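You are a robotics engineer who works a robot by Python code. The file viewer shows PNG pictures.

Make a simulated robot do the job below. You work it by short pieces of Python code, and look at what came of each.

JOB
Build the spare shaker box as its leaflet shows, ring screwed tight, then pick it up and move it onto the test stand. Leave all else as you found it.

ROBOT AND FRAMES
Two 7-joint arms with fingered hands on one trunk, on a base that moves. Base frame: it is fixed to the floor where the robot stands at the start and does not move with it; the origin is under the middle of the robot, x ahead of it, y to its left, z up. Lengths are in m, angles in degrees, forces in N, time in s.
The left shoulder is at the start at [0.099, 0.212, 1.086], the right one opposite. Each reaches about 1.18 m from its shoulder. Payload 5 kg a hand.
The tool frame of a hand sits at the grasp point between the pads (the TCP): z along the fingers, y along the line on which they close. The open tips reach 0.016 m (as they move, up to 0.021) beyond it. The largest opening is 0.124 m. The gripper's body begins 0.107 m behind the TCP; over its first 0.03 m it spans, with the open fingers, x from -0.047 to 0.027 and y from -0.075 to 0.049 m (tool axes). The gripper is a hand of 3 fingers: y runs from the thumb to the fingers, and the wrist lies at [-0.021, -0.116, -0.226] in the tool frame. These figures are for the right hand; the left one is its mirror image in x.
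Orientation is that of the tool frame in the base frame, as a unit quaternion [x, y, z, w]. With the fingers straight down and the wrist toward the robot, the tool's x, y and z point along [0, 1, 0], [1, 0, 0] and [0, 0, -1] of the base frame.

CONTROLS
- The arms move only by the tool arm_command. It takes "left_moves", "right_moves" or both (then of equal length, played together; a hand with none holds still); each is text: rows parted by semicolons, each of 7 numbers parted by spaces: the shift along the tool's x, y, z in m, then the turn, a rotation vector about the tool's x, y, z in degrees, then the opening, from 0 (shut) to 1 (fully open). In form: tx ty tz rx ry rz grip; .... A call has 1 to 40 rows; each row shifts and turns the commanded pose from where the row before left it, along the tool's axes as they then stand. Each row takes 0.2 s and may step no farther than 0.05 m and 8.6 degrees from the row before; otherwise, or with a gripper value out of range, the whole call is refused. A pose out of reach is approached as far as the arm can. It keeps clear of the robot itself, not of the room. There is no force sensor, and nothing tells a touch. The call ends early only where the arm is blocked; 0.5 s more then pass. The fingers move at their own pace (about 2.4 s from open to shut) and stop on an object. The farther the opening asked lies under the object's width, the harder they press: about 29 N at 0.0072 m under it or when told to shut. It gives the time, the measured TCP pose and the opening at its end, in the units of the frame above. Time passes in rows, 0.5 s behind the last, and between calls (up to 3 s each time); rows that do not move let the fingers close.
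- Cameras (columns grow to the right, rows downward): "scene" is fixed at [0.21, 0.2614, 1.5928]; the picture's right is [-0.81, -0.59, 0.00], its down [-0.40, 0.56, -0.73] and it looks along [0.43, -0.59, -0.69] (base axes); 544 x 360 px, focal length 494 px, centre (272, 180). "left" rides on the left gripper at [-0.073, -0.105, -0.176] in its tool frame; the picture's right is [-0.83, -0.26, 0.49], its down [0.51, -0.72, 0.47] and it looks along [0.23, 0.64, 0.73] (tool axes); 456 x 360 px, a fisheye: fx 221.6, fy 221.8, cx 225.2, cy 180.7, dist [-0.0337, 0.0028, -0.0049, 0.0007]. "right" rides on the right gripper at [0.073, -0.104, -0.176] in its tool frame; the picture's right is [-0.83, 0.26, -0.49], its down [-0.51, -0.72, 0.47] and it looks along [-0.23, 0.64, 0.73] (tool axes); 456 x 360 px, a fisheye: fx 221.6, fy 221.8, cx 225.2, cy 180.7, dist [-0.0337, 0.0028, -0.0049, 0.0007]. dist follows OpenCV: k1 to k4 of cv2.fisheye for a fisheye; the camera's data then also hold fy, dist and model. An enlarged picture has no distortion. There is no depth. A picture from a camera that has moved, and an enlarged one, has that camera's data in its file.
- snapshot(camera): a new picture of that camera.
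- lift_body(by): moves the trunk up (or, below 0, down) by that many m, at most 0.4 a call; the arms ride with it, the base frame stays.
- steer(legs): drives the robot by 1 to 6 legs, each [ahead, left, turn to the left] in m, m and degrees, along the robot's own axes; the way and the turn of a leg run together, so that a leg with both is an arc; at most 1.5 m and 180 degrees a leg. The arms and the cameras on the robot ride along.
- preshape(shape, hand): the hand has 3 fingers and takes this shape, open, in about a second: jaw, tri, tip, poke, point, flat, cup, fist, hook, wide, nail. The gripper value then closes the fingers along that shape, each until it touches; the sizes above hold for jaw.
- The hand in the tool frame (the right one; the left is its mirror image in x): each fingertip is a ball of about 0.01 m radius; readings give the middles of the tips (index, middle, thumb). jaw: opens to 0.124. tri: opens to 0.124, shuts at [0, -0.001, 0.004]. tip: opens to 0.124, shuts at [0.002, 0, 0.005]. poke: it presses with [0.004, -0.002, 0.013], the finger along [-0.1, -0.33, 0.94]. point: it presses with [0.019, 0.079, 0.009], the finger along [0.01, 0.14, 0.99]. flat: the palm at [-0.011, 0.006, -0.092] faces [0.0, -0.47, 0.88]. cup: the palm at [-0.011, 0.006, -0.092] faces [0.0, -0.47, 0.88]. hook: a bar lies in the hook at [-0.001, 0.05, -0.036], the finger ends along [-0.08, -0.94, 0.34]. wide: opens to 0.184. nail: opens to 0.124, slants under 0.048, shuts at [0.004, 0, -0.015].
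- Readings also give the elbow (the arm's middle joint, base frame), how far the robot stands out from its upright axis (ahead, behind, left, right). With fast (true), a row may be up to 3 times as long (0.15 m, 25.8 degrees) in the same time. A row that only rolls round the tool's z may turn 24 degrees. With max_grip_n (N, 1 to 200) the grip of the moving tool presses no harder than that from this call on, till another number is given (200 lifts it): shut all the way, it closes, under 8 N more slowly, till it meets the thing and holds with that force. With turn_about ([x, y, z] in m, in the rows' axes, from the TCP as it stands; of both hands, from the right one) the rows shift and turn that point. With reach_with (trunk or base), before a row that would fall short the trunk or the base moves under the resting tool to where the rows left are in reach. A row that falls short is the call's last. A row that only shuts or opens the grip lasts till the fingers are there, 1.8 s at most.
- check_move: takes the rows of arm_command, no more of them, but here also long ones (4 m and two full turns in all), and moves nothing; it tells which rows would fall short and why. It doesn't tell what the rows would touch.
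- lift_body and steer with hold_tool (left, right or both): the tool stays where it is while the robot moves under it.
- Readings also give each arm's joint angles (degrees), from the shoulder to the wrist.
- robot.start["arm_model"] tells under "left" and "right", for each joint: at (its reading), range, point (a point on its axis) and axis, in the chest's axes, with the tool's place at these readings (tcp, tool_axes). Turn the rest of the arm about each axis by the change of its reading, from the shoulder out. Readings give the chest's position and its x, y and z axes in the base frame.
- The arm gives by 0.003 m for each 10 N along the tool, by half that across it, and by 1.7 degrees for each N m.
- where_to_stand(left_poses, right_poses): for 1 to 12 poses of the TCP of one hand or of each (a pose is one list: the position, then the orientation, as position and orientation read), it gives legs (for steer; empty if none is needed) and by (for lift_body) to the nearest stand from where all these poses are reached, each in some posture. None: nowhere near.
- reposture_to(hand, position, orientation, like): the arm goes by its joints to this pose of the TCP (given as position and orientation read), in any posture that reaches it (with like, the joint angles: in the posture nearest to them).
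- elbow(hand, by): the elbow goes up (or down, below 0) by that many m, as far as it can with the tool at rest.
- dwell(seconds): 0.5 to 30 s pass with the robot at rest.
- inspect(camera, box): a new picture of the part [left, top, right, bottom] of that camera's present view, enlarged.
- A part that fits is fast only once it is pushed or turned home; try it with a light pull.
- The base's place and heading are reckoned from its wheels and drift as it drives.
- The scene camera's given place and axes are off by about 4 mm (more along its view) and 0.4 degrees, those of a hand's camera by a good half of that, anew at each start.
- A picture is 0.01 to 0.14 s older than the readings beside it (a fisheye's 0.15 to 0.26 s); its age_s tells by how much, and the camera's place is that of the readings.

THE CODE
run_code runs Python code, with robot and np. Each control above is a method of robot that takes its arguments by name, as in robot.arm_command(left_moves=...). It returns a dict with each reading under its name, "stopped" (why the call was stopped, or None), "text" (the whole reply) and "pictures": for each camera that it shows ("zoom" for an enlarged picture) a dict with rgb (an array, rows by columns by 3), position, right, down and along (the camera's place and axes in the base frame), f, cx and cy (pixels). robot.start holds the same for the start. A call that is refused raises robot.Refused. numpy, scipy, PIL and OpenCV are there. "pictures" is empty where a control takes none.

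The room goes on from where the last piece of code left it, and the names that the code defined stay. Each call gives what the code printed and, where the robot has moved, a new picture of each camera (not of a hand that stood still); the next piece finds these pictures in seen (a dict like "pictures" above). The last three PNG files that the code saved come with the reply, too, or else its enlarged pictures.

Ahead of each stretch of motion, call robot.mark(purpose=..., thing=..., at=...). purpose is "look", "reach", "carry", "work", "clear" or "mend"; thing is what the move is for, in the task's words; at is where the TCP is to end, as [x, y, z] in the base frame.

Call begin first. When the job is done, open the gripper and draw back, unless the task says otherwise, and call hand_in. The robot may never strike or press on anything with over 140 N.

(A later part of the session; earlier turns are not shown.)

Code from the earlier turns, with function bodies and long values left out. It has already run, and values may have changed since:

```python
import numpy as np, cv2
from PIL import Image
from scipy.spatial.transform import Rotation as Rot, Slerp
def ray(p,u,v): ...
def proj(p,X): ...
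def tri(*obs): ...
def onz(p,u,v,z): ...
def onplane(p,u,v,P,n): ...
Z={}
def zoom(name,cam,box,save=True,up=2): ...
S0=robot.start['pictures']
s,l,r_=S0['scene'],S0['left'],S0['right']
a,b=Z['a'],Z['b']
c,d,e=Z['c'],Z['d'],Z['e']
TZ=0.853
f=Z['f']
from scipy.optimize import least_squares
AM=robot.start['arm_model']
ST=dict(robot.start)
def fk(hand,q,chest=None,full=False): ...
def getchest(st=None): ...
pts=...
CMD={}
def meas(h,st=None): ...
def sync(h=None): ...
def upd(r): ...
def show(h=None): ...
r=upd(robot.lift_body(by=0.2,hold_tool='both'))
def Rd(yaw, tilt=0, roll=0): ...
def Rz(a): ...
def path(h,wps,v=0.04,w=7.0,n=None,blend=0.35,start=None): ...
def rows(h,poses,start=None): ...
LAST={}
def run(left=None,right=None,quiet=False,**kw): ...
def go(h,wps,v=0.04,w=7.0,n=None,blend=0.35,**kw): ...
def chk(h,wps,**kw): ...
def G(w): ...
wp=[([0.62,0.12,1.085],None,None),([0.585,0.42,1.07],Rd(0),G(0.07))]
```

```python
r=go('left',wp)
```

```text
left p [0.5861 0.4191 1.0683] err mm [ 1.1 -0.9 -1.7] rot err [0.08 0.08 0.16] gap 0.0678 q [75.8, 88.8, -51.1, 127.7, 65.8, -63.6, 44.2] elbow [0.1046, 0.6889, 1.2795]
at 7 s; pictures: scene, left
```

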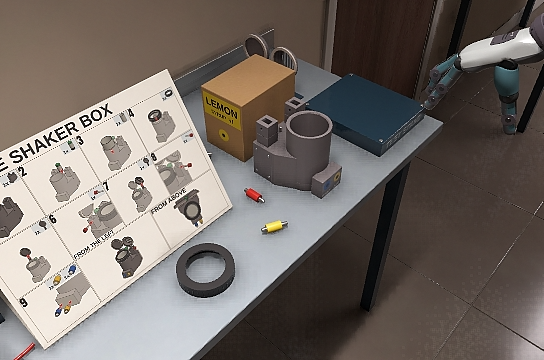

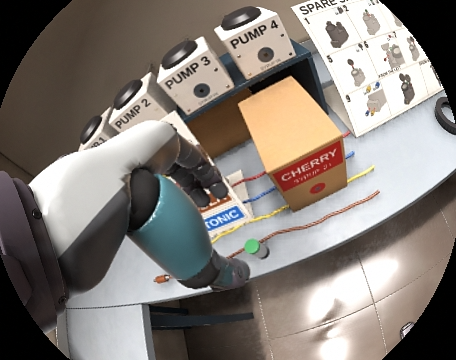

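```python
print(seen['scene']['position'])
p=zoom('j','scene',[0,150,100,220])
p=zoom('k','scene',[0,200,130,290])
p=zoom('m','left',[225,215,290,280])
```

```text
[0.21   0.2614 1.5928]
at 7 s; pictures: j.png, k.png, m.png
```

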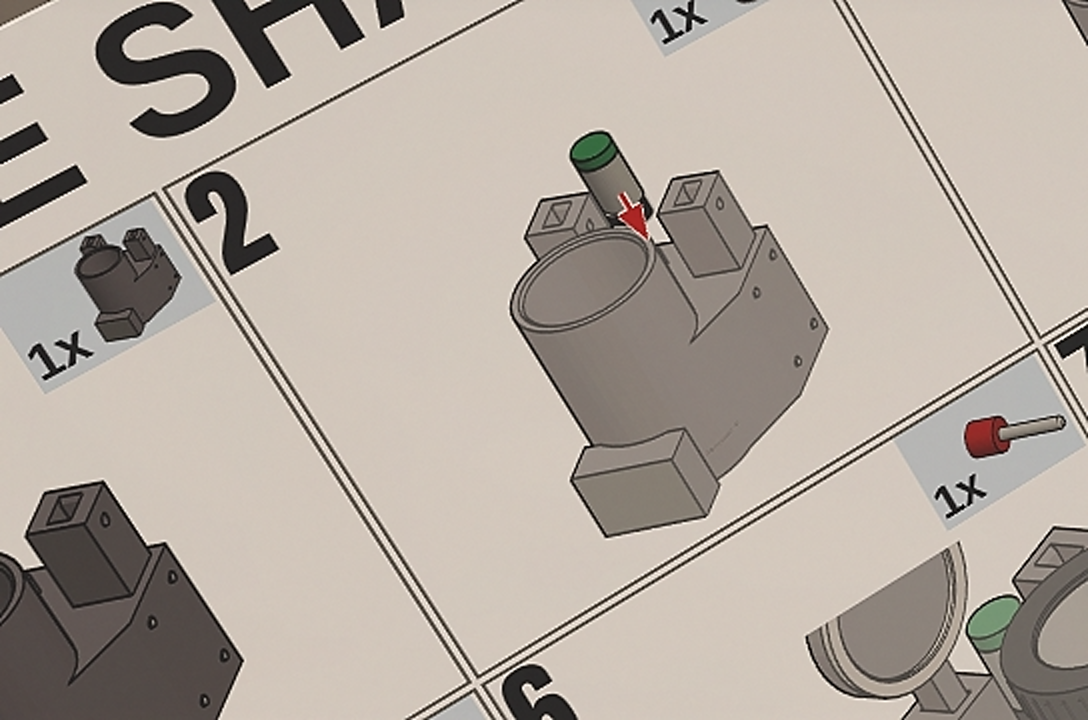

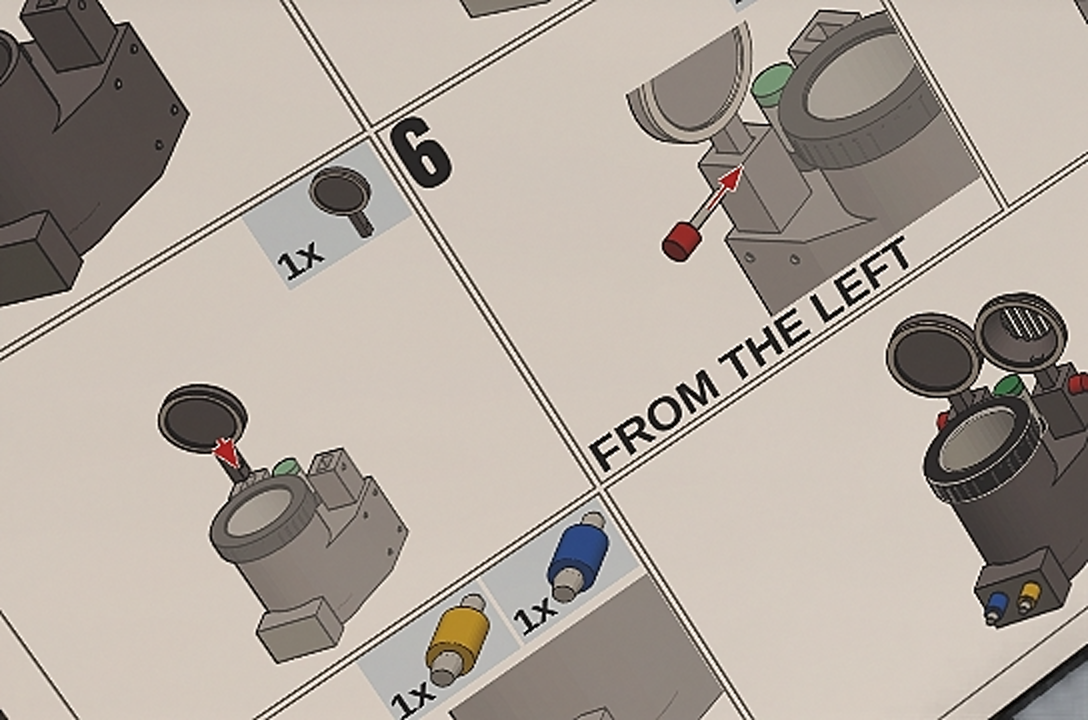

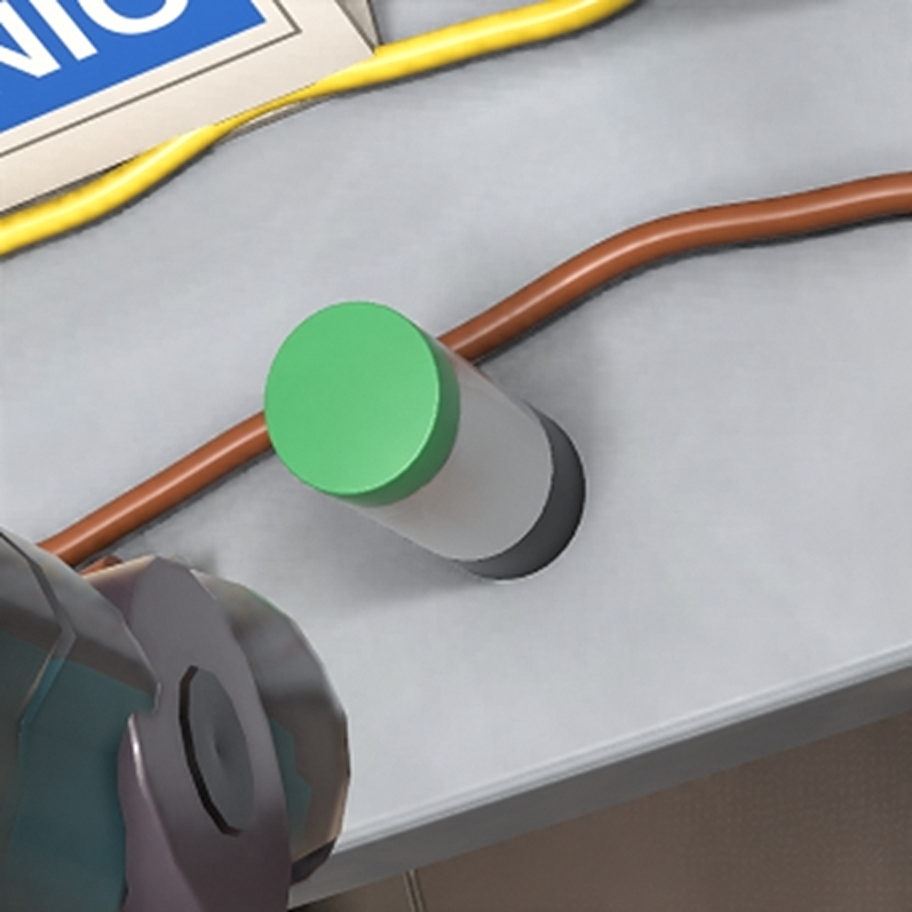

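```python
m=Z['m']
GT,res=tri((m,353,398),(f,352,604));print('top',GT,res)
print('base',onz(m,503,497,TZ))
def circ(p,pts,z):
    X=np.array([onz(p,u,v,z) for u,v in pts])[:,:2]
    A=np.c_[2*X,np.ones(len(X))];s_=np.linalg.lstsq(A,(X**2).sum(1),rcond=None)[0]
    c=s_[:2];R=np.sqrt(s_[2]+c@c);return c,R,(np.linalg.norm(X-c,axis=1)-R)
print(circ(m,[(265,400),(356,302),(440,395),(350,495),(290,332),(418,460)],GT[2]))
print(circ(m,[(585,490),(505,579),(560,557),(570,440),(465,566)],TZ))
# housing
for z in (0.992,0.996,1.0):
    print(z,circ(a,[(489,213),(633,128),(779,215),(634,304),(530,155),(740,275)],z)[:2],circ(b,[(362,285),(440,223),(679,415),(590,477),(450,415),(590,275)],z)[:2])
print('inner',circ(a,[(511,217),(633,146),(757,217),(634,293)],0.994)[:2])
def onvert(p,u,v,P):
    o,dd=ray(p,u,v); t=((np.array(P)[:2]-o[:2])@dd[:2])/(dd[:2]@dd[:2]); return o+t*dd
print('deck',onvert(a,375,358,[0.6798,-0.3731]),'seam',onvert(a,374,305,[0.6798,-0.3731]))
DZ=onvert(a,375,358,[0.6798,-0.3731])[2]
PG=onz(a,453,258,DZ);print('peg base',PG,'top',onvert(a,454,230,PG))
print('back corner',onz(a,289,511,TZ),onz(a,282,325,DZ),'side',onz(a,398,578,TZ),onz(a,396,392,DZ))
```

```text
top [0.6191 0.4468 0.9102] [0.0009 0.0009]
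base [0.6192 0.4476 0.853 ]
(array([0.6203, 0.4474]), np.float64(0.012980611385008363), array([-0.0001, -0.0001, -0.0001, -0.    ,  0.0002,  0.0001]))
(array([0.6196, 0.4469]), np.float64(0.012525164790068374), array([-0.0001,  0.    ,  0.0001,  0.0001, -0.    ]))
0.992 (array([ 0.6181, -0.4305]), np.float64(0.04611609516791119)) (array([ 0.6241, -0.4254]), np.float64(0.046581944950959325))
0.996 (array([ 0.6153, -0.4259]), np.float64(0.0458090639084626)) (array([ 0.618 , -0.4261]), np.float64(0.045821423400736604))
1.0 (array([ 0.6126, -0.4212]), np.float64(0.04550203264902316)) (array([ 0.6119, -0.4269]), np.float64(0.0450609018505153))
inner (array([ 0.6154, -0.4262]), np.float64(0.039036840328142884))
deck [ 0.6795 -0.3733  0.9402] seam [ 0.6797 -0.3732  0.9625]
peg base [ 0.6896 -0.4323  0.9402] top [ 0.6894 -0.4324  0.9522]
back corner [ 0.7168 -0.3718  0.853 ] [ 0.7149 -0.369   0.9402] side [ 0.6653 -0.3666  0.853 ] [ 0.6637 -0.3633  0.9402]
at 7 s; pictures: none, as the robot has not moved
```

```python
robot.mark(purpose='reach',thing='green-capped part of the shaker box',at=[0.617,0.446,0.909])
r=go('left',[([0.617,0.446,0.97],None,G(0.055)),([0.617,0.446,0.9095],None,G(0.05))],v=0.03)
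print(ST['left_fingertips'])
def tcpbox(h,X,half):
    p=robot.snapshot(camera=h)['pictures'][h]; u,v=proj(p,X); return [u-half,v-half,u+half,v+half]
def look(name,cam,X,half,up=2,save=True):
    if cam=='scene': p=S0['scene']
    else: p=campose(cam)
    u,v=proj(p,X); W=544 if cam=='scene' else 456
    hw=half*(544/360 if cam=='scene' else 1)
    u=np.clip(u,hw,W-hw); v=np.clip(v,half,360-half)
    return zoom(name,cam,[u-hw,v-half,u+hw,v+half],save,up)
CAMT={}
for h in ('left','right'):
    P,R=meas(h,robot.start); p=S0[h]
    CAMT[h]=dict(t=R.T@(p['position']-P),right=R.T@p['right'],down=R.T@p['down'],along=R.T@p['along'])
def campose(h,P=None,R=None):
    if P is None: P,R=meas(h)
    p={k:v for k,v in S0[h].items() if k!='rgb'}; c=CAMT[h]
    p.update(position=P+R@c['t'],right=R@c['right'],down=R@c['down'],along=R@c['along']); return p
def draw(name,pts=(),lines=(),out=None,p=None):
    p=p or Z[name]; im=np.ascontiguousarray(p['rgb']).copy()
    for X in pts:
        u,v=proj(p,X); cv2.drawMarker(im,(int(round(u)),int(round(v))),(255,0,255),cv2.MARKER_CROSS,14,1)
    for L in lines:
        uv=proj(p,np.array(L)); cv2.polylines(im,[np.round(uv*16).astype(np.int32)],False,(0,255,255),1,cv2.LINE_AA,4)
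    Image.fromarray(im).save((out or name)+'.png')
def tips(h):
    P,R=meas(h); return [P+R@np.array(t) for t in ST[h+'_fingertips']]
p=look('n','left',[0.62,0.447,0.895],45)
draw('n',tips('left')+[GT])
```

```text
left p [0.6183 0.4463 0.9071] err mm [ 1.3  0.3 -2.4] rot err [0.08 0.08 0.16] gap 0.0507 q [66.1, 83.5, -60.9, 118.2, 50.3, -48.9, 47.7] elbow [0.1294, 0.6786, 1.2385]
[[-0.0079, 0.0344, 0.0057], [0.0151, 0.0352, 0.0056], [0.0002, -0.0358, 0.0034]]
at 9 s; pictures: scene, left, n.png
```

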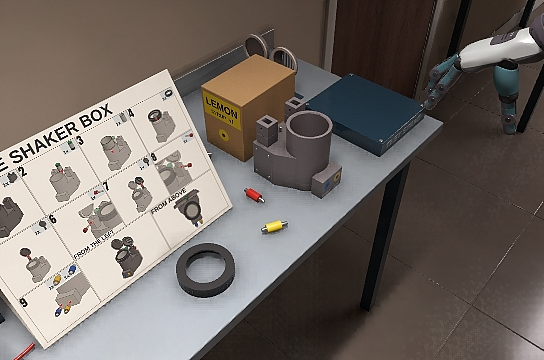

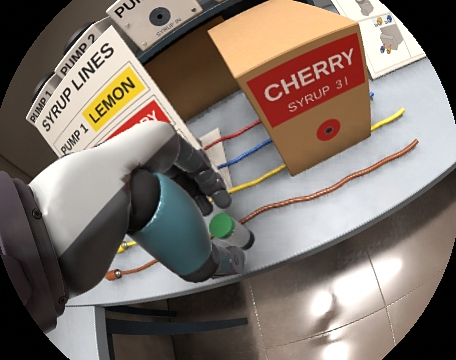

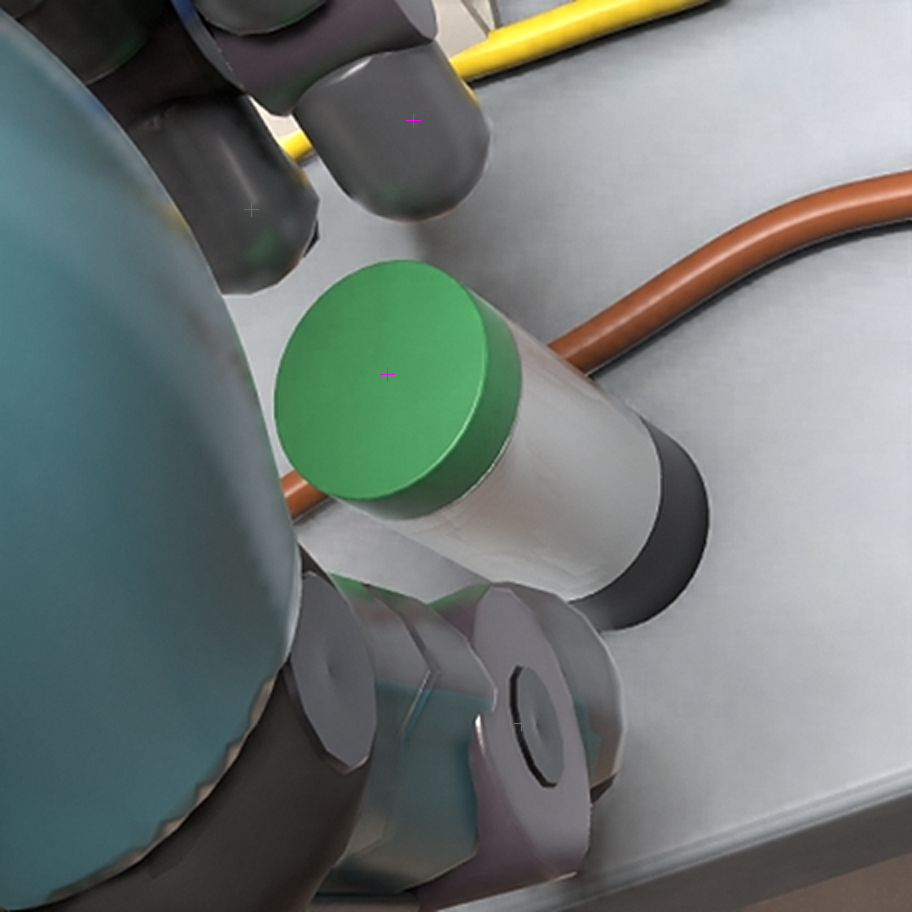

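```python
n=Z['n']
print(tri((m,353,398),(f,352,604),(n,380,379)), circ(n,[(275,405),(410,260),(487,350),(360,499),(310,305),(455,440)],0.910)[:2])
c=CMD['left']; p1=c['p']+[0,0,0.002]
r=run(left=[(p1,c['R'],G(0.04)),(p1,c['R'],0.0),(p1,c['R'],0.0)],max_grip_n=18)
print(ST['left_fingertips'])
p=look('o','left',[0.62,0.447,0.895],45)
```

```text
(array([0.6191, 0.4473, 0.91  ]), array([0.0009, 0.0009, 0.0005])) (array([0.6197, 0.448 ]), np.float64(0.01282486572818726))
left p [0.6186 0.445  0.9083] err mm [ 1.6 -1.  -3.2] rot err [0.08 0.08 0.16] gap 0.0196 q [66.2, 83.4, -60.8, 118.3, 50.4, -49.1, 47.7] elbow [0.1292, 0.6844, 1.2358]
[[-0.0092, 0.0177, 0.0041], [0.0148, 0.0166, 0.0048], [-0.0002, -0.02, 0.0024]]
at 11 s; pictures: scene, left, o.png
```

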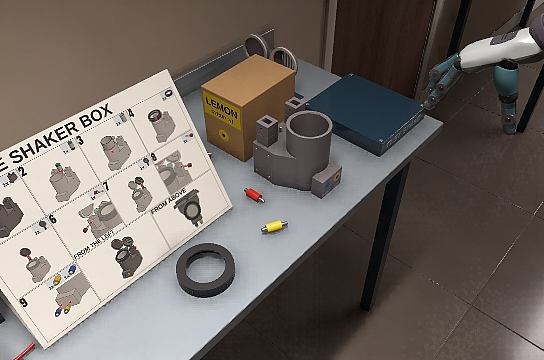

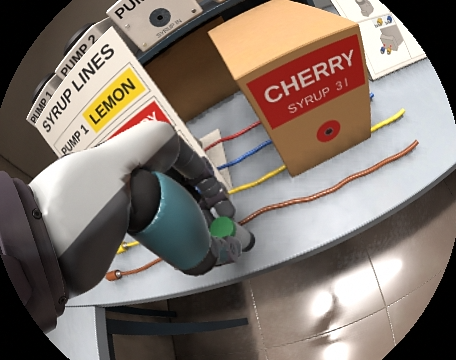

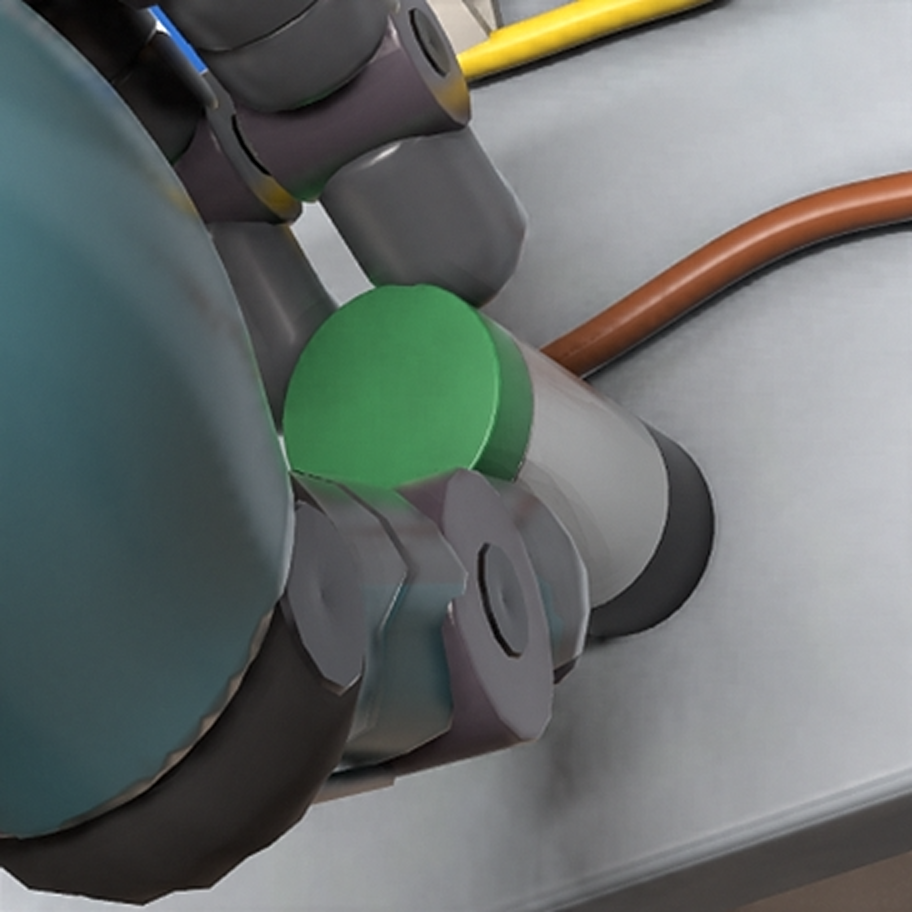

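```python
def ik(h,P,R,q0=None,chest=None,tries=6,reg=0.0003):
    rg=np.array(AM[h]['range']); q0=np.array(q0 if q0 is not None else ST[h+'_joint angles'],float)
    best=None; rs=np.random.RandomState(0)
    for k in range(tries):
        qs=np.clip(q0+(rs.randn(7)*50 if k else 0),rg[:,0]+1,rg[:,1]-1)
        def f_(q):
            p,Q=fk(h,q,chest); mid=(q-rg.mean(1))/(rg[:,1]-rg[:,0])*2
            return np.r_[(p-P)*10,Rot.from_matrix(Q@R.T).as_rotvec(),0.03*mid**3]
        s_=least_squares(f_,qs,bounds=(rg[:,0],rg[:,1]),max_nfev=60)
        if best is None or s_.cost<best.cost-1e-5: best=s_
    p,Q,pts=fk(h,best.x,chest,True)
    return best.x,np.linalg.norm(p-P),np.degrees(Rot.from_matrix(Q@R.T).magnitude()),pts[3]
cp,cR=getchest()
def chest_at(x,y,hd): return np.array([x,y,0])+Rz(hd)@cp, Rz(hd)@cR
def Rzy(z,y):
    z=np.array(z,float);z/=np.linalg.norm(z);y=np.array(y,float);y-=z*(y@z);y/=np.linalg.norm(y);return np.stack([np.cross(y,z),y,z],1)
tests=[('green','left',[0.69,-0.432,1.0],Rd(-96)),('cupL','left',[0.976,-0.24,0.98],Rd(-20)),('cupR','right',[0.976,-0.24,0.98],Rd(60)),
('ring','left',[0.624,-0.105,0.87],Rd(-40)),('ringend','left',[0.616,-0.426,1.0],Rd(-140)),
('dishL','left',[0.937,-0.663,0.985],Rd(-96)),('dishR','right',[0.937,-0.663,0.985],Rd(-96)),('dishR2','right',[0.84,-0.652,0.985],Rd(-96)),
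('dishplace','right',[0.694,-0.39,1.12],Rd(-6)),('pinL pick','left',[0.89,-0.607,0.915],Rd(-50)),]
for B in ((0.12,-0.45,-6),(0.12,-0.5,-12)):
    print(B)
    for nm,h,P,R in tests:
        q,ep,er,el=ik(h,np.array(P),R,q0=[60,60,-60,100,50,-60,40] if h=='left' else [60,60,60,100,50,-60,40],chest=chest_at(*B),tries=4)
        print(' ',nm,q.round(0),round(ep,4),round(er,1),el.round(2))
```

```text
(0.12, -0.45, -6)
  green [ 88.  52. -69. 119.  95. -66. -29.] 0.0 0.0 [0.54 0.08 1.17]
  cupL [ 88.  54. -66.  94.  61. -61.  26.] 0.0 0.0 [0.53 0.09 1.18]
  cupR [ 97.  -2. -73.  57.  75. -60. -12.] 0.0 0.0 [ 0.62 -0.66  1.17]
  ring [ 34.  99. -46. 129.  64. -21.  14.] 0.0 0.0 [0.27 0.23 1.34]
  ringend [ 97.  48. -79. 118. 114. -79. -67.] 0.0 0.0 [0.57 0.05 1.2 ]
  dishL [ 97.  12. -70.  61.  95. -71. -48.] 0.0 0.0 [ 0.67 -0.23  1.17]
  dishR [  71.  -22.    5.   73.  -62. -115.   72.] 0.0 0.1 [ 0.53 -0.53  1.02]
  dishR2 [  56.  -23.   -3.   96.  -67. -115.   63.] 0.0029 6.5 [ 0.45 -0.51  0.94]
  dishplace [130.  19. -98. 123.  66. -88. 106.] 0.0 0.0 [ 0.59 -0.84  1.42]
  pinL pick [ 88.  26. -73.  91.  56. -60.  19.] 0.0 0.0 [ 0.63 -0.11  1.11]
(0.12, -0.5, -12)
  green [ 81.  66. -61. 123.  99. -65. -34.] 0.0 0.0 [0.51 0.07 1.18]
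  cupL [ 82.  66. -60.  96.  65. -58.  22.] 0.0 0.0 [0.51 0.07 1.19]
  cupR [102. -17. -81.  41.  85. -55. -18.] 0.0001 0.1 [ 0.6  -0.64  1.21]
  ring [ 28. 113. -54. 127.  52.  -1.  29.] 0.0 0.0 [0.32 0.14 1.45]
  ringend [ 93.  62. -75. 123. 116. -79. -71.] 0.0 0.0 [0.55 0.04 1.21]
  dishL [ 94.  26. -67.  71.  95. -71. -46.] 0.0 0.0 [ 0.68 -0.22  1.16]
  dishR [  69.  -23.  -10.   71.  -52. -115.   80.] 0.0036 6.9 [ 0.51 -0.6   1.01]
  dishR2 [  53.  -23.  -18.   95.  -59. -115.   72.] 0.0056 13.7 [ 0.42 -0.58  0.93]
  dishplace [130.   7. -97. 116.  67. -87. 106.] 0.0 0.0 [ 0.58 -0.84  1.43]
  pinL pick [ 85.  39. -70.  98.  58. -60.  19.] 0.0 0.0 [ 0.63 -0.11  1.11]
at 11 s; pictures: none, as the robot has not moved
```

```python
o_=Z['o']; P_,R_=meas('left')
ct=circ(o_,[(283,420),(410,285),(497,380),(330,320),(470,305),(480,455)],0.910); cb=circ(o_,[(714,520),(690,455),(680,610),(620,636)],0.853)
print(ct,cb)
GRN_top=R_.T@(np.r_[ct[0],0.910]-P_); print(GRN_top, R_.T@(np.r_[cb[0],0.853]-P_))
_path=path
def go(h,wps,v=0.04,w=7.0,n=None,blend=0.35,**kw):
    sync(h)
    return run(**{h:path(h,wps,v,w,n,blend)},**kw)
robot.mark(purpose='carry',thing='green-capped part to its peg on the shaker box',at=[0.69,-0.432,1.005])
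r=go('left',[([0.617,0.445,0.99],None,None),([0.56,0.40,1.12],Rd(-40),None)])
print(ST['left_finger_gap'])
if not r['stopped'] and ST['left_finger_gap']>0.012:
    r=upd(robot.steer(legs=[[0.08,-0.45,-6]])); print(r['text']); sync()
```

```text
(array([0.6158, 0.4473]), np.float64(0.012907163414609747), array([ 0.    , -0.0001, -0.0002,  0.    ,  0.0002,  0.0001])) (array([0.6175, 0.4469]), np.float64(0.012783895959190824), array([-0.0002,  0.0001,  0.0002, -0.0001]))
[ 0.0023 -0.0028 -0.0017] [ 0.0018 -0.001   0.0553]
left p [0.5614 0.4007 1.1219] err mm [1.4 0.7 1.9] rot err [-0.06 -0.15 -0.1 ] gap 0.018 q [76.6, 90.3, -46.3, 121.5, 100.1, -59.7, -10.0] elbow [0.0895, 0.6919, 1.2954]
0.018
time_s: 18.0
left_position: [0.6574, -0.1151, 1.1217]
left_orientation: [0.928, 0.371, 0.0, 0.001]
left_finger_gap: 0.018
left_shape: jaw
left_fingertips: [[-0.0083, 0.0165, 0.0045], [0.0143, 0.0152, 0.0046], [-0.0012, -0.0194, 0.0031]]
left_joint angles: [76.6, 90.2, -46.3, 121.4, 100.2, -59.9, -9.9]
left_elbow: [0.2228, 0.2262, 1.2919]
right_position: [0.3515, -1.0291, 1.0616]
right_orientation: [0.745, 0.667, 0.0, 0.0]
right_finger_gap: 0.1237
right_shape: jaw
right_fingertips: [[0.0085, 0.071, 0.0038], [-0.0156, 0.0715, 0.0044], [0.0007, -0.0721, 0.0023]]
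right_joint angles: [-11.9, 44.2, 65.2, 138.5, 72.6, -92.2, 5.2]
right_elbow: [-0.1181, -1.002, 1.0184]
trunk travel left (down, up): [-0.478, 0.086]
robot x, y, heading: [0.0537, -0.453, -6.2]
stands out: [0.628, 0.26, 0.768, 0.66]
chest position: [0.0976, -0.4573, 1.2957]
chest axes: [[0.9177, -0.1009, -0.3844], [0.1096, 0.994, 0.0007], [0.382, -0.0428, 0.9232]]
at 18 s; pictures: scene, right, left
```

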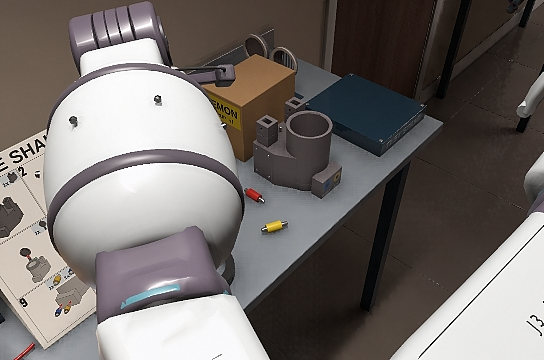

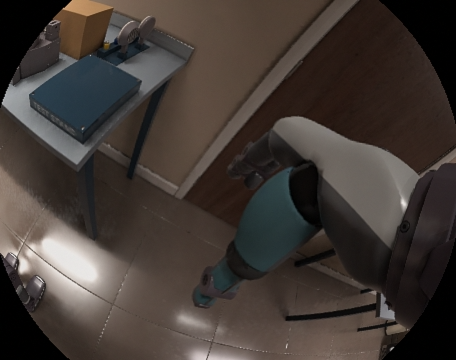

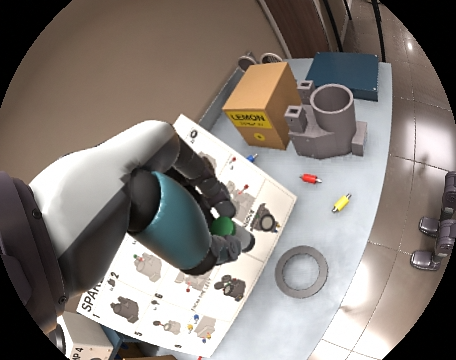

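```python
p=zoom('l1','left',[278,75,373,170])
p=zoom('r1','right',[90,5,165,80])
p=look('l1g','left',ST['left_position']+np.array([0,0,-0.02]),40)
```

```text
at 18 s; pictures: l1.png, r1.png, l1g.png
```

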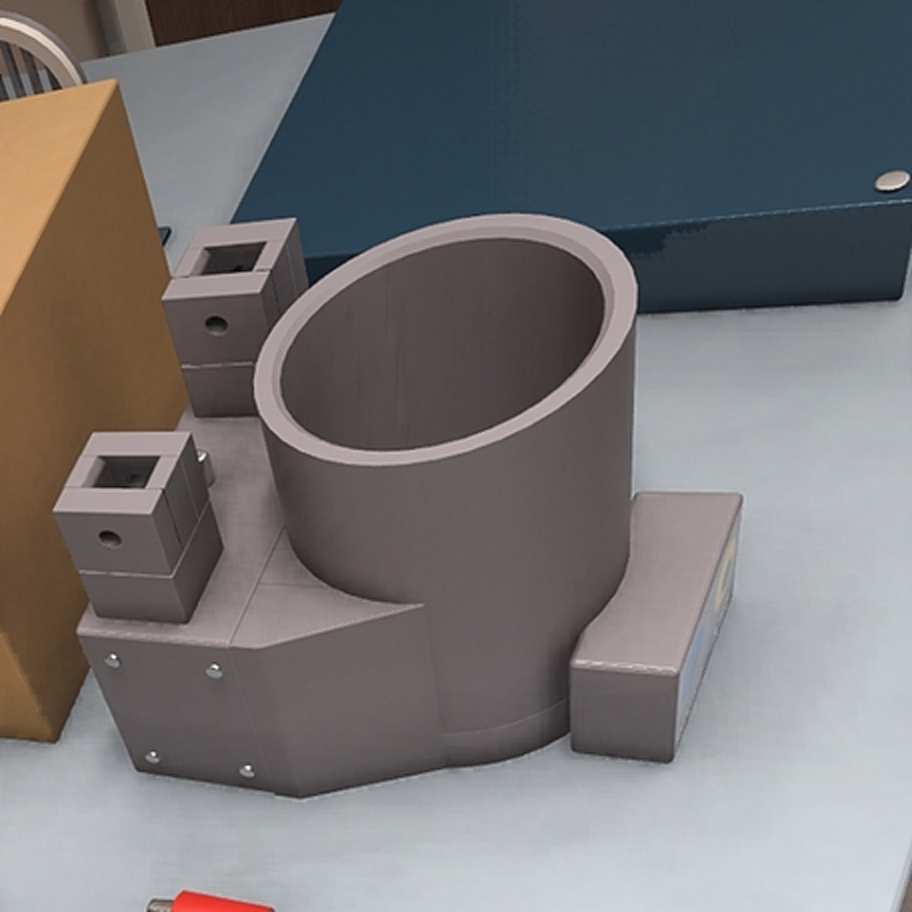

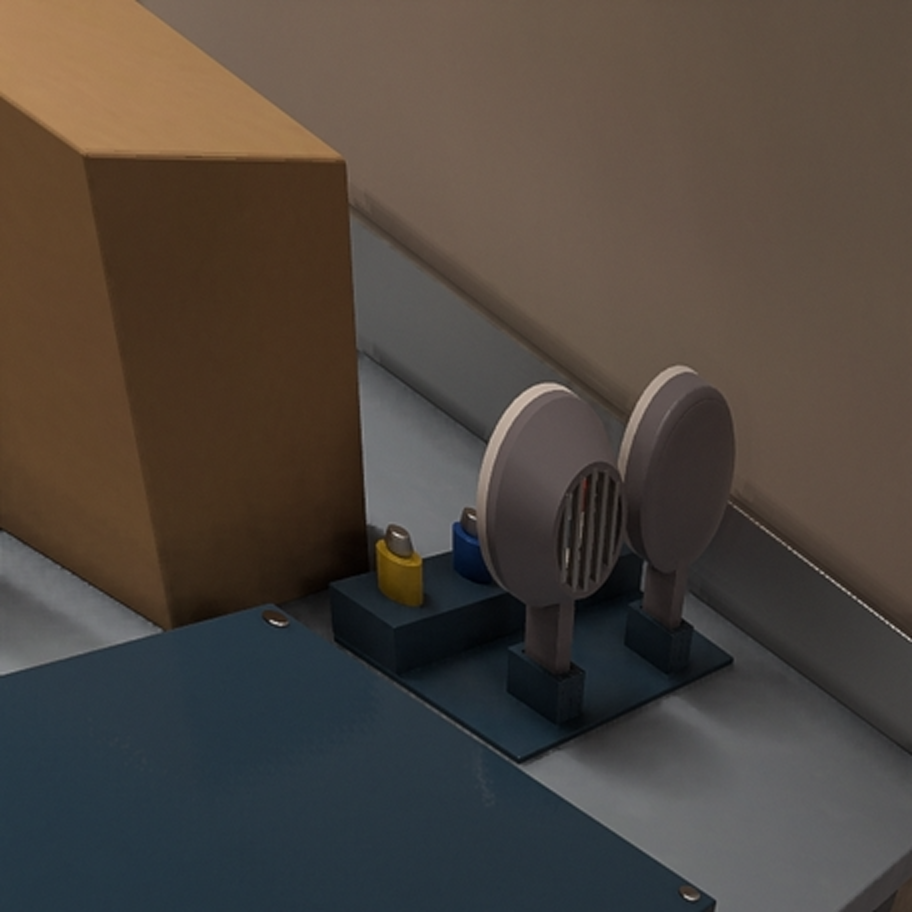

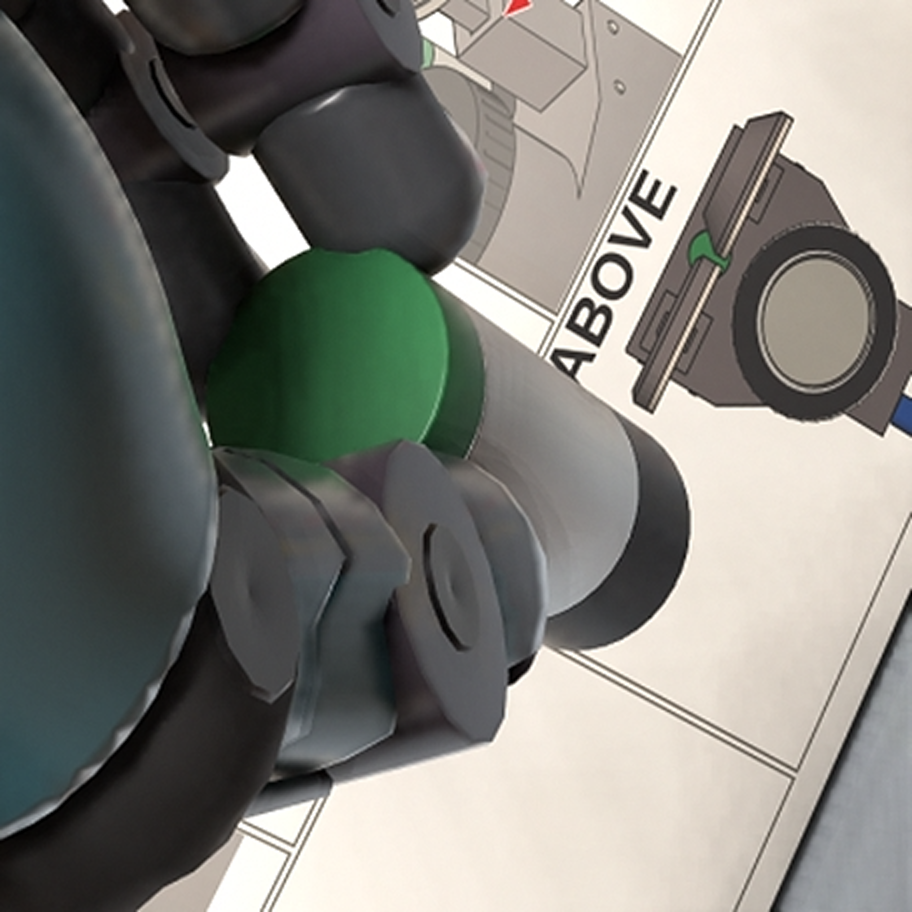

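```python
l1,r1,lg=Z['l1'],Z['r1'],Z['l1g']
old={k:tri((a,*u),(b,*v))[0] for k,(u,v) in pts.items()} if isinstance(pts,dict) else None
ab={'L++':((300,198),(492,127)),'L+-':((365,154),(574,190)),'L--':((438,192),(530,226)),'L-+':((373,237),(441,157)),
'R++':((478,80),(722,311)),'R+-':((541,41),(798,374)),'R--':((611,77),(765,415)),'R-+':((549,117),(684,349)),
'blk top+':((716,581),(203,628)),'blk top-':((839,481),(395,765)),'blk bot':((708,681),(168,722))}
old={k:tri((a,*u),(b,*v))[0] for k,(u,v) in ab.items()}
nw={'L++':(52,511),'L+-':(92,433),'L--':(191,432),'L-+':(154,515),'R++':(162,296),'R+-':(199,226),'R--':(296,218),'R-+':(262,293),'blk top+':(677,672),'blk top-':(742,493),'blk bot':(672,763)}
for k,uv in nw.items():
    X=onz(l1,*uv,old[k][2]); print(k,X,(X-old[k])*1000)
print(circ(l1,[(254,385),(510,213),(637,295),(380,465),(330,275),(560,390)],0.996)[:2])
print('box',tri((l1,116,80),(r1,87,156)), onz(l1,54,742,TZ), onz(r1,167,631,TZ), onz(r1,345,161,1.0098))
print('screw',tri((l1,891,181),(s,381,138)), onz(r1,276,618,0.89), onz(d,275,742,0.89))
def tocam(p,P,R):
    q=dict(p); q['position']=R.T@(p['position']-P)
    for k in ('right','down','along'): q[k]=R.T@p[k]
    return q
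lgt=tocam(lg,*meas('left'))
print(circ(lgt,[(208,390),(250,292),(310,252),(420,270),(448,350),(435,420)],-0.0017))
print(circ(lgt,[(690,520),(670,455),(660,608),(620,640),(585,650),(682,565)],0.0553))
```

```text
L++ [ 0.7143 -0.3778  0.9897] [ 2.6059 -1.1939  0.    ]
L+- [ 0.7101 -0.4075  0.9912] [ 2.3461 -0.825   0.    ]
L-- [ 0.6789 -0.4046  0.9908] [ 2.4197 -0.4575  0.    ]
L-+ [ 0.6815 -0.3735  0.9901] [ 1.6915 -0.4151  0.    ]
R++ [ 0.704  -0.4651  0.9911] [ 2.0953 -1.7139  0.    ]
R+- [ 0.6996 -0.4942  0.9924] [ 3.1317 -0.69    0.    ]
R-- [ 0.6689 -0.4905  0.9919] [ 3.1519 -0.0675  0.    ]
R-+ [ 0.6719 -0.4599  0.9909] [1.2785 0.0208 0.    ]
blk top+ [ 0.555  -0.3875  0.8995] [ 1.5206 -0.2307  0.    ]
blk top- [ 0.5478 -0.4522  0.9012] [ 2.4657 -0.5135  0.    ]
blk bot [ 0.5544 -0.3864  0.8546] [1.5001 0.2244 0.    ]
(array([ 0.619 , -0.4274]), np.float64(0.04495571726409187))
box (array([ 0.7426, -0.5625,  1.0032]), array([0.0024, 0.0024])) [ 0.7563 -0.3842  0.853 ] [ 0.7357 -0.5632  0.853 ] [ 0.8381 -0.5832  1.0098]
screw (array([ 0.5247, -0.5927,  0.8923]), array([0.0022, 0.0022])) [ 0.7317 -0.6117  0.89  ] [ 0.742  -0.6092  0.89  ]
(array([ 0.0027, -0.0039]), np.float64(0.01284324067180579), array([-0.    ,  0.0001, -0.0002,  0.0001, -0.0001,  0.    ]))
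(array([ 0.0031, -0.0029]), np.float64(0.01297004236195159), array([ 0.    ,  0.    ,  0.0001,  0.    , -0.    , -0.0001]))
at 18 s; pictures: none, as the robot has not moved
```

```python
GB=np.array([0.0029,-0.0027,0.0553])
PEG=np.array([0.6918,-0.4330,0.952]); Rg=Rd(-96.3)
T=np.r_[PEG[:2],1.005]-Rg@GB
r=go('left',[(T+[0,0.04,0.035],Rd(-90),None),(T,Rg,None)])
p=look('l2','left',[0.68,-0.433,0.97],48)
p=look('s2','scene',[0.68,-0.433,0.99],45)
```

```text
left p [ 0.6878 -0.4346  1.058 ] err mm [-0.8212  0.7655 -2.3   ] rot err [ 0.11 -0.01 -0.  ] gap 0.018 q [85.6, 45.2, -55.1, 109.8, 96.4, -78.6, -31.8] elbow [0.4983, 0.0339, 1.1406]
at 21 s; pictures: scene, left, l2.png, s2.png
```

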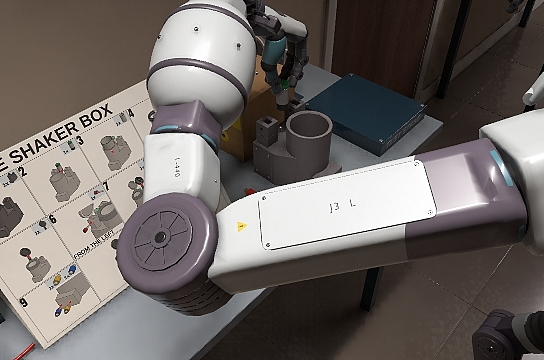

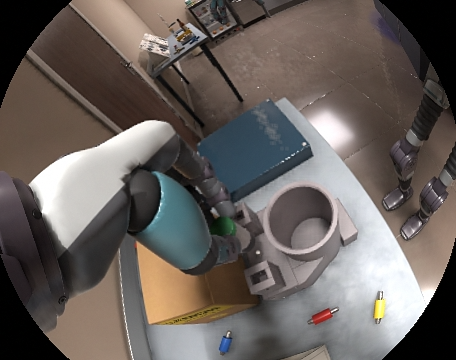

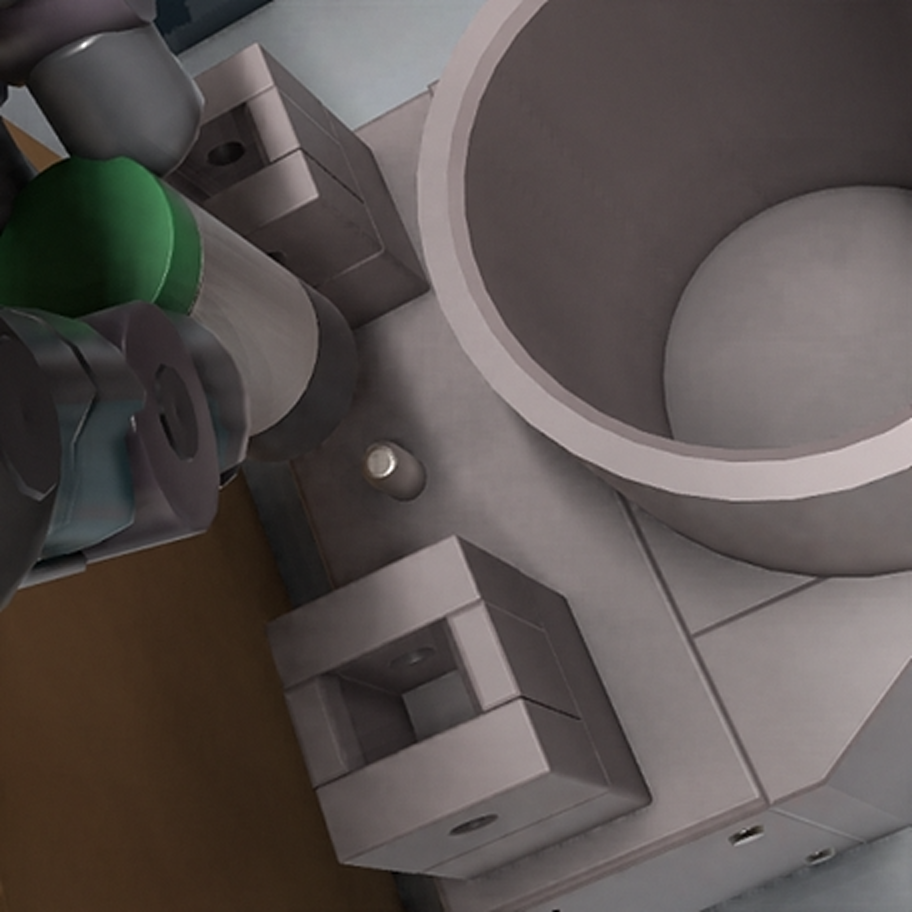

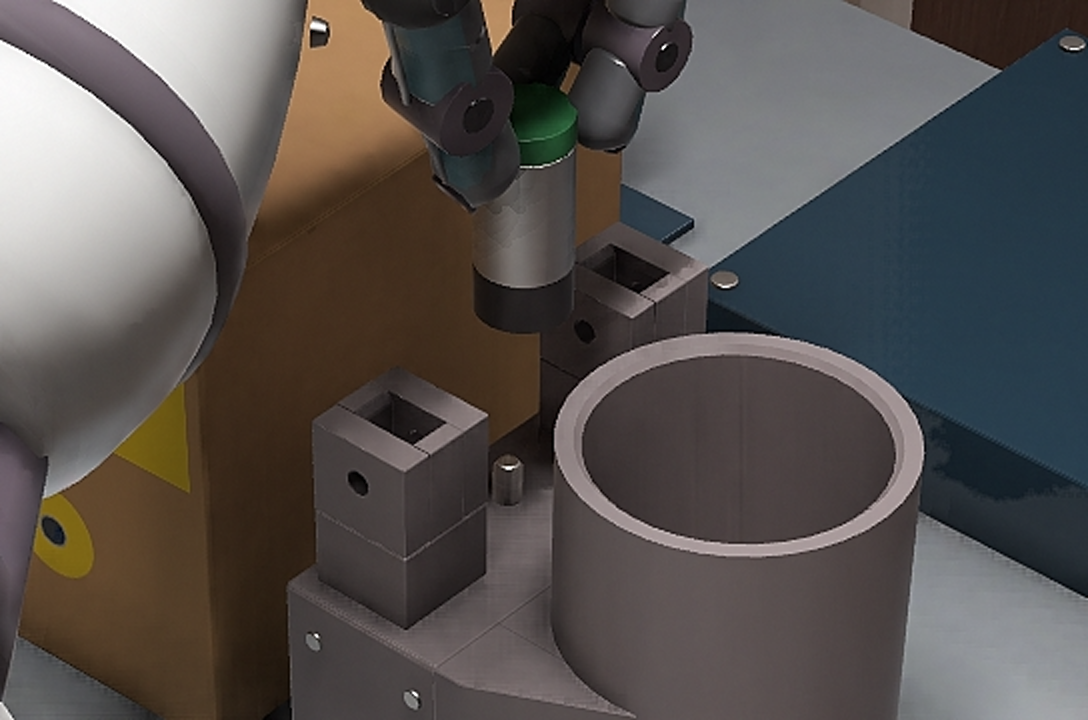

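```python
OBS=[]  # (picture, camera, epoch, point, u, v)
def add(pic,cam,ep,dct):
    for k,uv in dct.items(): OBS.append((pic,cam,ep,k,uv[0],uv[1]))
Z['s0']=s;Z['l0']=l;Z['r0']=r_
add('a','scene',0,{k:v[0] for k,v in ab.items()}); add('b','right',0,{k:v[1] for k,v in ab.items()})
add('a','scene',0,{'holeL':(335,246),'holeRi':(513,127),'Lbot':(375,358),'peg':(454,229),'blue':(745,596),'yel':(807,543),'boxbotL':(228,454),'boxL':(209,103),'scr1':(623,87),'backbot':(289,511),'sc1':(302,370),'sc2':(378,416),'sc3':(305,497),'sc4':(379,544)})
add('b','right',0,{'blue':(233,700),'yel':(331,768),'boxR0':(785,671),'boxL':(574,47)})
add('l1','left',1,nw); add('l1','left',1,{'holeL':(110,538),'holeRi':(216,324),'Lbot':(187,623),'boxbotL':(54,742),'boxR':(116,80),'backbot':(137,772),'sc1':(112,661),'sc2':(214,670),'sc3':(152,757),'sc4':(247,771)})
add('l2','left',1,{'L--':(457,536),'L+-':(268,624),'L++':(339,863),'L-+':(549,771),'R--':(259,44),'R-+':(318,193),'peg':(380,461),'Lbot':(652,801),'holeL':(474,825),'sc2':(746,836),'sc4':(820,856)})
add('s2','scene',0,{'L++':(313,421),'L+-':(397,367),'L--':(490,414),'L-+':(407,471),'R+-':(620,223),'R--':(709,268),'R-+':(634,317),'peg':(509,460),'holeL':(357,483),'holeRi':(584,331),'Lbot':(409,628),'scr1':(724,279),'rackFR':(694,222),'sc1':(313,640),'sc2':(411,699)})
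add('r1','right',1,{'boxR':(87,156),'boxRB':(345,161),'boxR0':(167,631),'scr1':(276,618),'rackFR':(520,760),'yeltip':(396,531),'rackFL':(333,640)})
add('d','right',0,{'boxRB':(474,141),'boxR':(388,325),'boxR0':(72,718),'scr1':(275,742),'yeltip':(338,545),'rackFL':(190,665)})
add('e','scene',0,{'boxRB':(549,222),'boxR':(806,334),'boxL':(457,567),'boxLB':(191,434),'scr1':(889,549),'rackFR':(862,503)})
add('c','right',0,{'boxLB':(570,527),'boxL':(480,595)})
add('f','left',0,{'gtop':(352,604)});add('m','left',0,{'gtop':(353,398)});add('n','left',0,{'gtop':(380,379)})
CAL={'left':np.zeros(6),'right':np.zeros(6),'scene':np.zeros(6)}; EPO={0:np.zeros(3)}; CUR=1
def corr(p,cam,ep=None,cal=None,epo=None):
    cal=cal or CAL; epo=epo or EPO; ep=CUR if ep is None else ep
    if cam=='scene': ep=0
    q=dict(p); M=np.stack([p['right'],p['down'],p['along']],1); U,_,Vt=np.linalg.svd(M); M=U@Vt
    pos=np.array(p['position'])+M@cal[cam][:3]*1e-3; M=M@Rot.from_rotvec(np.radians(cal[cam][3:])).as_matrix()
    if ep!=CUR:
        e_=epo[ep]; Q=Rz(e_[2]); pos=Q@pos+np.r_[e_[:2]*1e-3,0]; M=Q@M
    q.update(position=pos,right=M[:,0],down=M[:,1],along=M[:,2]); return q
PT={}
def BA(verbose=True):
    names=sorted({o[3] for o in OBS if len({x[0] for x in OBS if x[3]==o[3]})>1}); ob=[o for o in OBS if o[3] in names]
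    pics=sorted({o[:3] for o in ob}); eps=sorted(EPO); hp=[p for p in pics if p[1]!='scene']
    poses=sorted({tuple(np.round(Z[p[0]]['position'],4)) for p in hp})
    X0=[tri(*[(corr(Z[o[0]],o[1],o[2]),o[4],o[5]) for o in ob if o[3]==n_])[0] for n_ in names]
    x0=np.r_[CAL['left'],CAL['right'],CAL['scene'],np.concatenate([EPO[e_] for e_ in eps]),np.zeros(6*len(poses)),np.ravel(X0)*1000]
    n1=18+3*len(eps); n2=n1+6*len(poses)
    idx={pc:(np.array([names.index(o[3]) for o in ob if o[:3]==pc]),np.array([o[4:] for o in ob if o[:3]==pc],float)) for pc in pics}
    def f_(x,det=False):
        cal={'left':x[:6],'right':x[6:12],'scene':x[12:18]}; epo={e_:x[18+3*i:21+3*i] for i,e_ in enumerate(eps)}; X=x[n2:].reshape(-1,3)/1000
        out=[];D={}
        for pc in pics:
            c2=cal
            if pc[1]!='scene':
                j=poses.index(tuple(np.round(Z[pc[0]]['position'],4))); c2=dict(cal); c2[pc[1]]=cal[pc[1]]+x[n1+6*j:n1+6*j+6]
            q=corr(Z[pc[0]],pc[1],pc[2],c2,epo); e=np.atleast_2d(proj(q,X[idx[pc][0]]))-idx[pc][1]; D[pc]=e; out.append(e.ravel()/1.5)
        if det: return D
        sg=np.r_[[2]*3,[.25]*3,[2]*3,[.25]*3,[4,4,6],[.4]*3,[6,6,.5]*len(eps),[.4,.4,.4,.05,.05,.05]*len(poses)]
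        return np.r_[np.concatenate(out),x[:n2]/sg]
    s_=least_squares(f_,x0,loss='soft_l1',f_scale=2); x=s_.x
    CAL.update(left=x[:6],right=x[6:12],scene=x[12:18])
    for i,e_ in enumerate(eps): EPO[e_]=x[18+3*i:21+3*i]
    for n_,X in zip(names,x[n2:].reshape(-1,3)/1000): PT[n_]=X
    if verbose:
        print(CAL,EPO); print('pose noise',x[n1:n2].reshape(-1,6).round(2))
        for pc,e in f_(x,True).items():
            print(pc[0],'rms',np.sqrt((e**2).mean()).round(2),[(names[i],ee.round(0)) for i,ee in zip(idx[pc][0],e) if np.abs(ee).max()>4])
BA()
for k,v in PT.items(): print(k,v)
```

```text
{'left': array([ 0.2612, -1.3132,  1.5146, -0.0337, -0.0474,  0.1451]), 'right': array([ 0.8895, -0.9825,  0.39  , -0.0002, -0.0852,  0.3545]), 'scene': array([-1.4817, -1.6407,  4.2624, -0.0113, -0.2532,  0.0418])} {0: array([-1.2994, -0.1045, -0.2455])}
pose noise [[-0.05  0.05  0.02 -0.02 -0.01 -0.01]
 [ 0.08 -0.09 -0.01  0.02  0.01  0.02]
 [ 0.05  0.31 -0.1  -0.03  0.01  0.  ]
 [-0.05 -0.27  0.05  0.02 -0.    0.  ]
 [-0.11  0.07  0.02 -0.   -0.01  0.01]
 [ 0.   -0.04  0.04  0.01  0.    0.  ]
 [ 0.12 -0.12  0.04  0.01  0.   -0.01]]
a rms 0.73 []
b rms 0.58 []
c rms 1.29 []
d rms 0.59 []
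e rms 0.62 []
f rms 0.13 []
l1 rms 0.89 []
l2 rms 0.79 []
m rms 0.41 []
n rms 0.27 []
r1 rms 0.5 []
s2 rms 0.88 []
L++ [ 0.7156 -0.3793  0.9881]
L+- [ 0.7113 -0.4101  0.989 ]
L-+ [ 0.6839 -0.3759  0.9882]
L-- [ 0.6803 -0.4068  0.9887]
Lbot [ 0.684  -0.3759  0.938 ]
R++ [ 0.7058 -0.4673  0.9888]
R+- [ 0.7014 -0.4978  0.9889]
R-+ [ 0.6742 -0.4637  0.9884]
R-- [ 0.6707 -0.4945  0.9883]
backbot [ 0.72   -0.3725  0.8534]
blk bot [ 0.5559 -0.388   0.8523]
blk top+ [ 0.5564 -0.3888  0.8975]
blk top- [ 0.5488 -0.4542  0.898 ]
blue [ 0.5536 -0.4042  0.8802]
boxL [ 0.7571 -0.3858  1.0044]
boxLB [ 0.8748 -0.3936  1.0055]
boxR [ 0.7444 -0.5633  1.0047]
boxR0 [ 0.7405 -0.5629  0.8558]
boxRB [ 0.8622 -0.572   1.0056]
boxbotL [ 0.7579 -0.3858  0.8513]
gtop [0.6215 0.4444 0.9103]
holeL [ 0.6997 -0.3772  0.9769]
holeRi [ 0.69   -0.4645  0.9773]
peg [ 0.6949 -0.4372  0.9491]
rackFL [ 0.7992 -0.5927  0.8531]
rackFR [ 0.791  -0.6813  0.8538]
sc1 [ 0.7116 -0.3718  0.9229]
sc2 [ 0.6769 -0.3681  0.9225]
sc3 [ 0.7112 -0.3713  0.8657]
sc4 [ 0.6767 -0.3681  0.8646]
scr1 [ 0.7359 -0.6118  0.8924]
yel [ 0.5499 -0.4381  0.8805]
yeltip [ 0.8225 -0.6089  0.9036]
at 21 s; pictures: none, as the robot has not moved
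```

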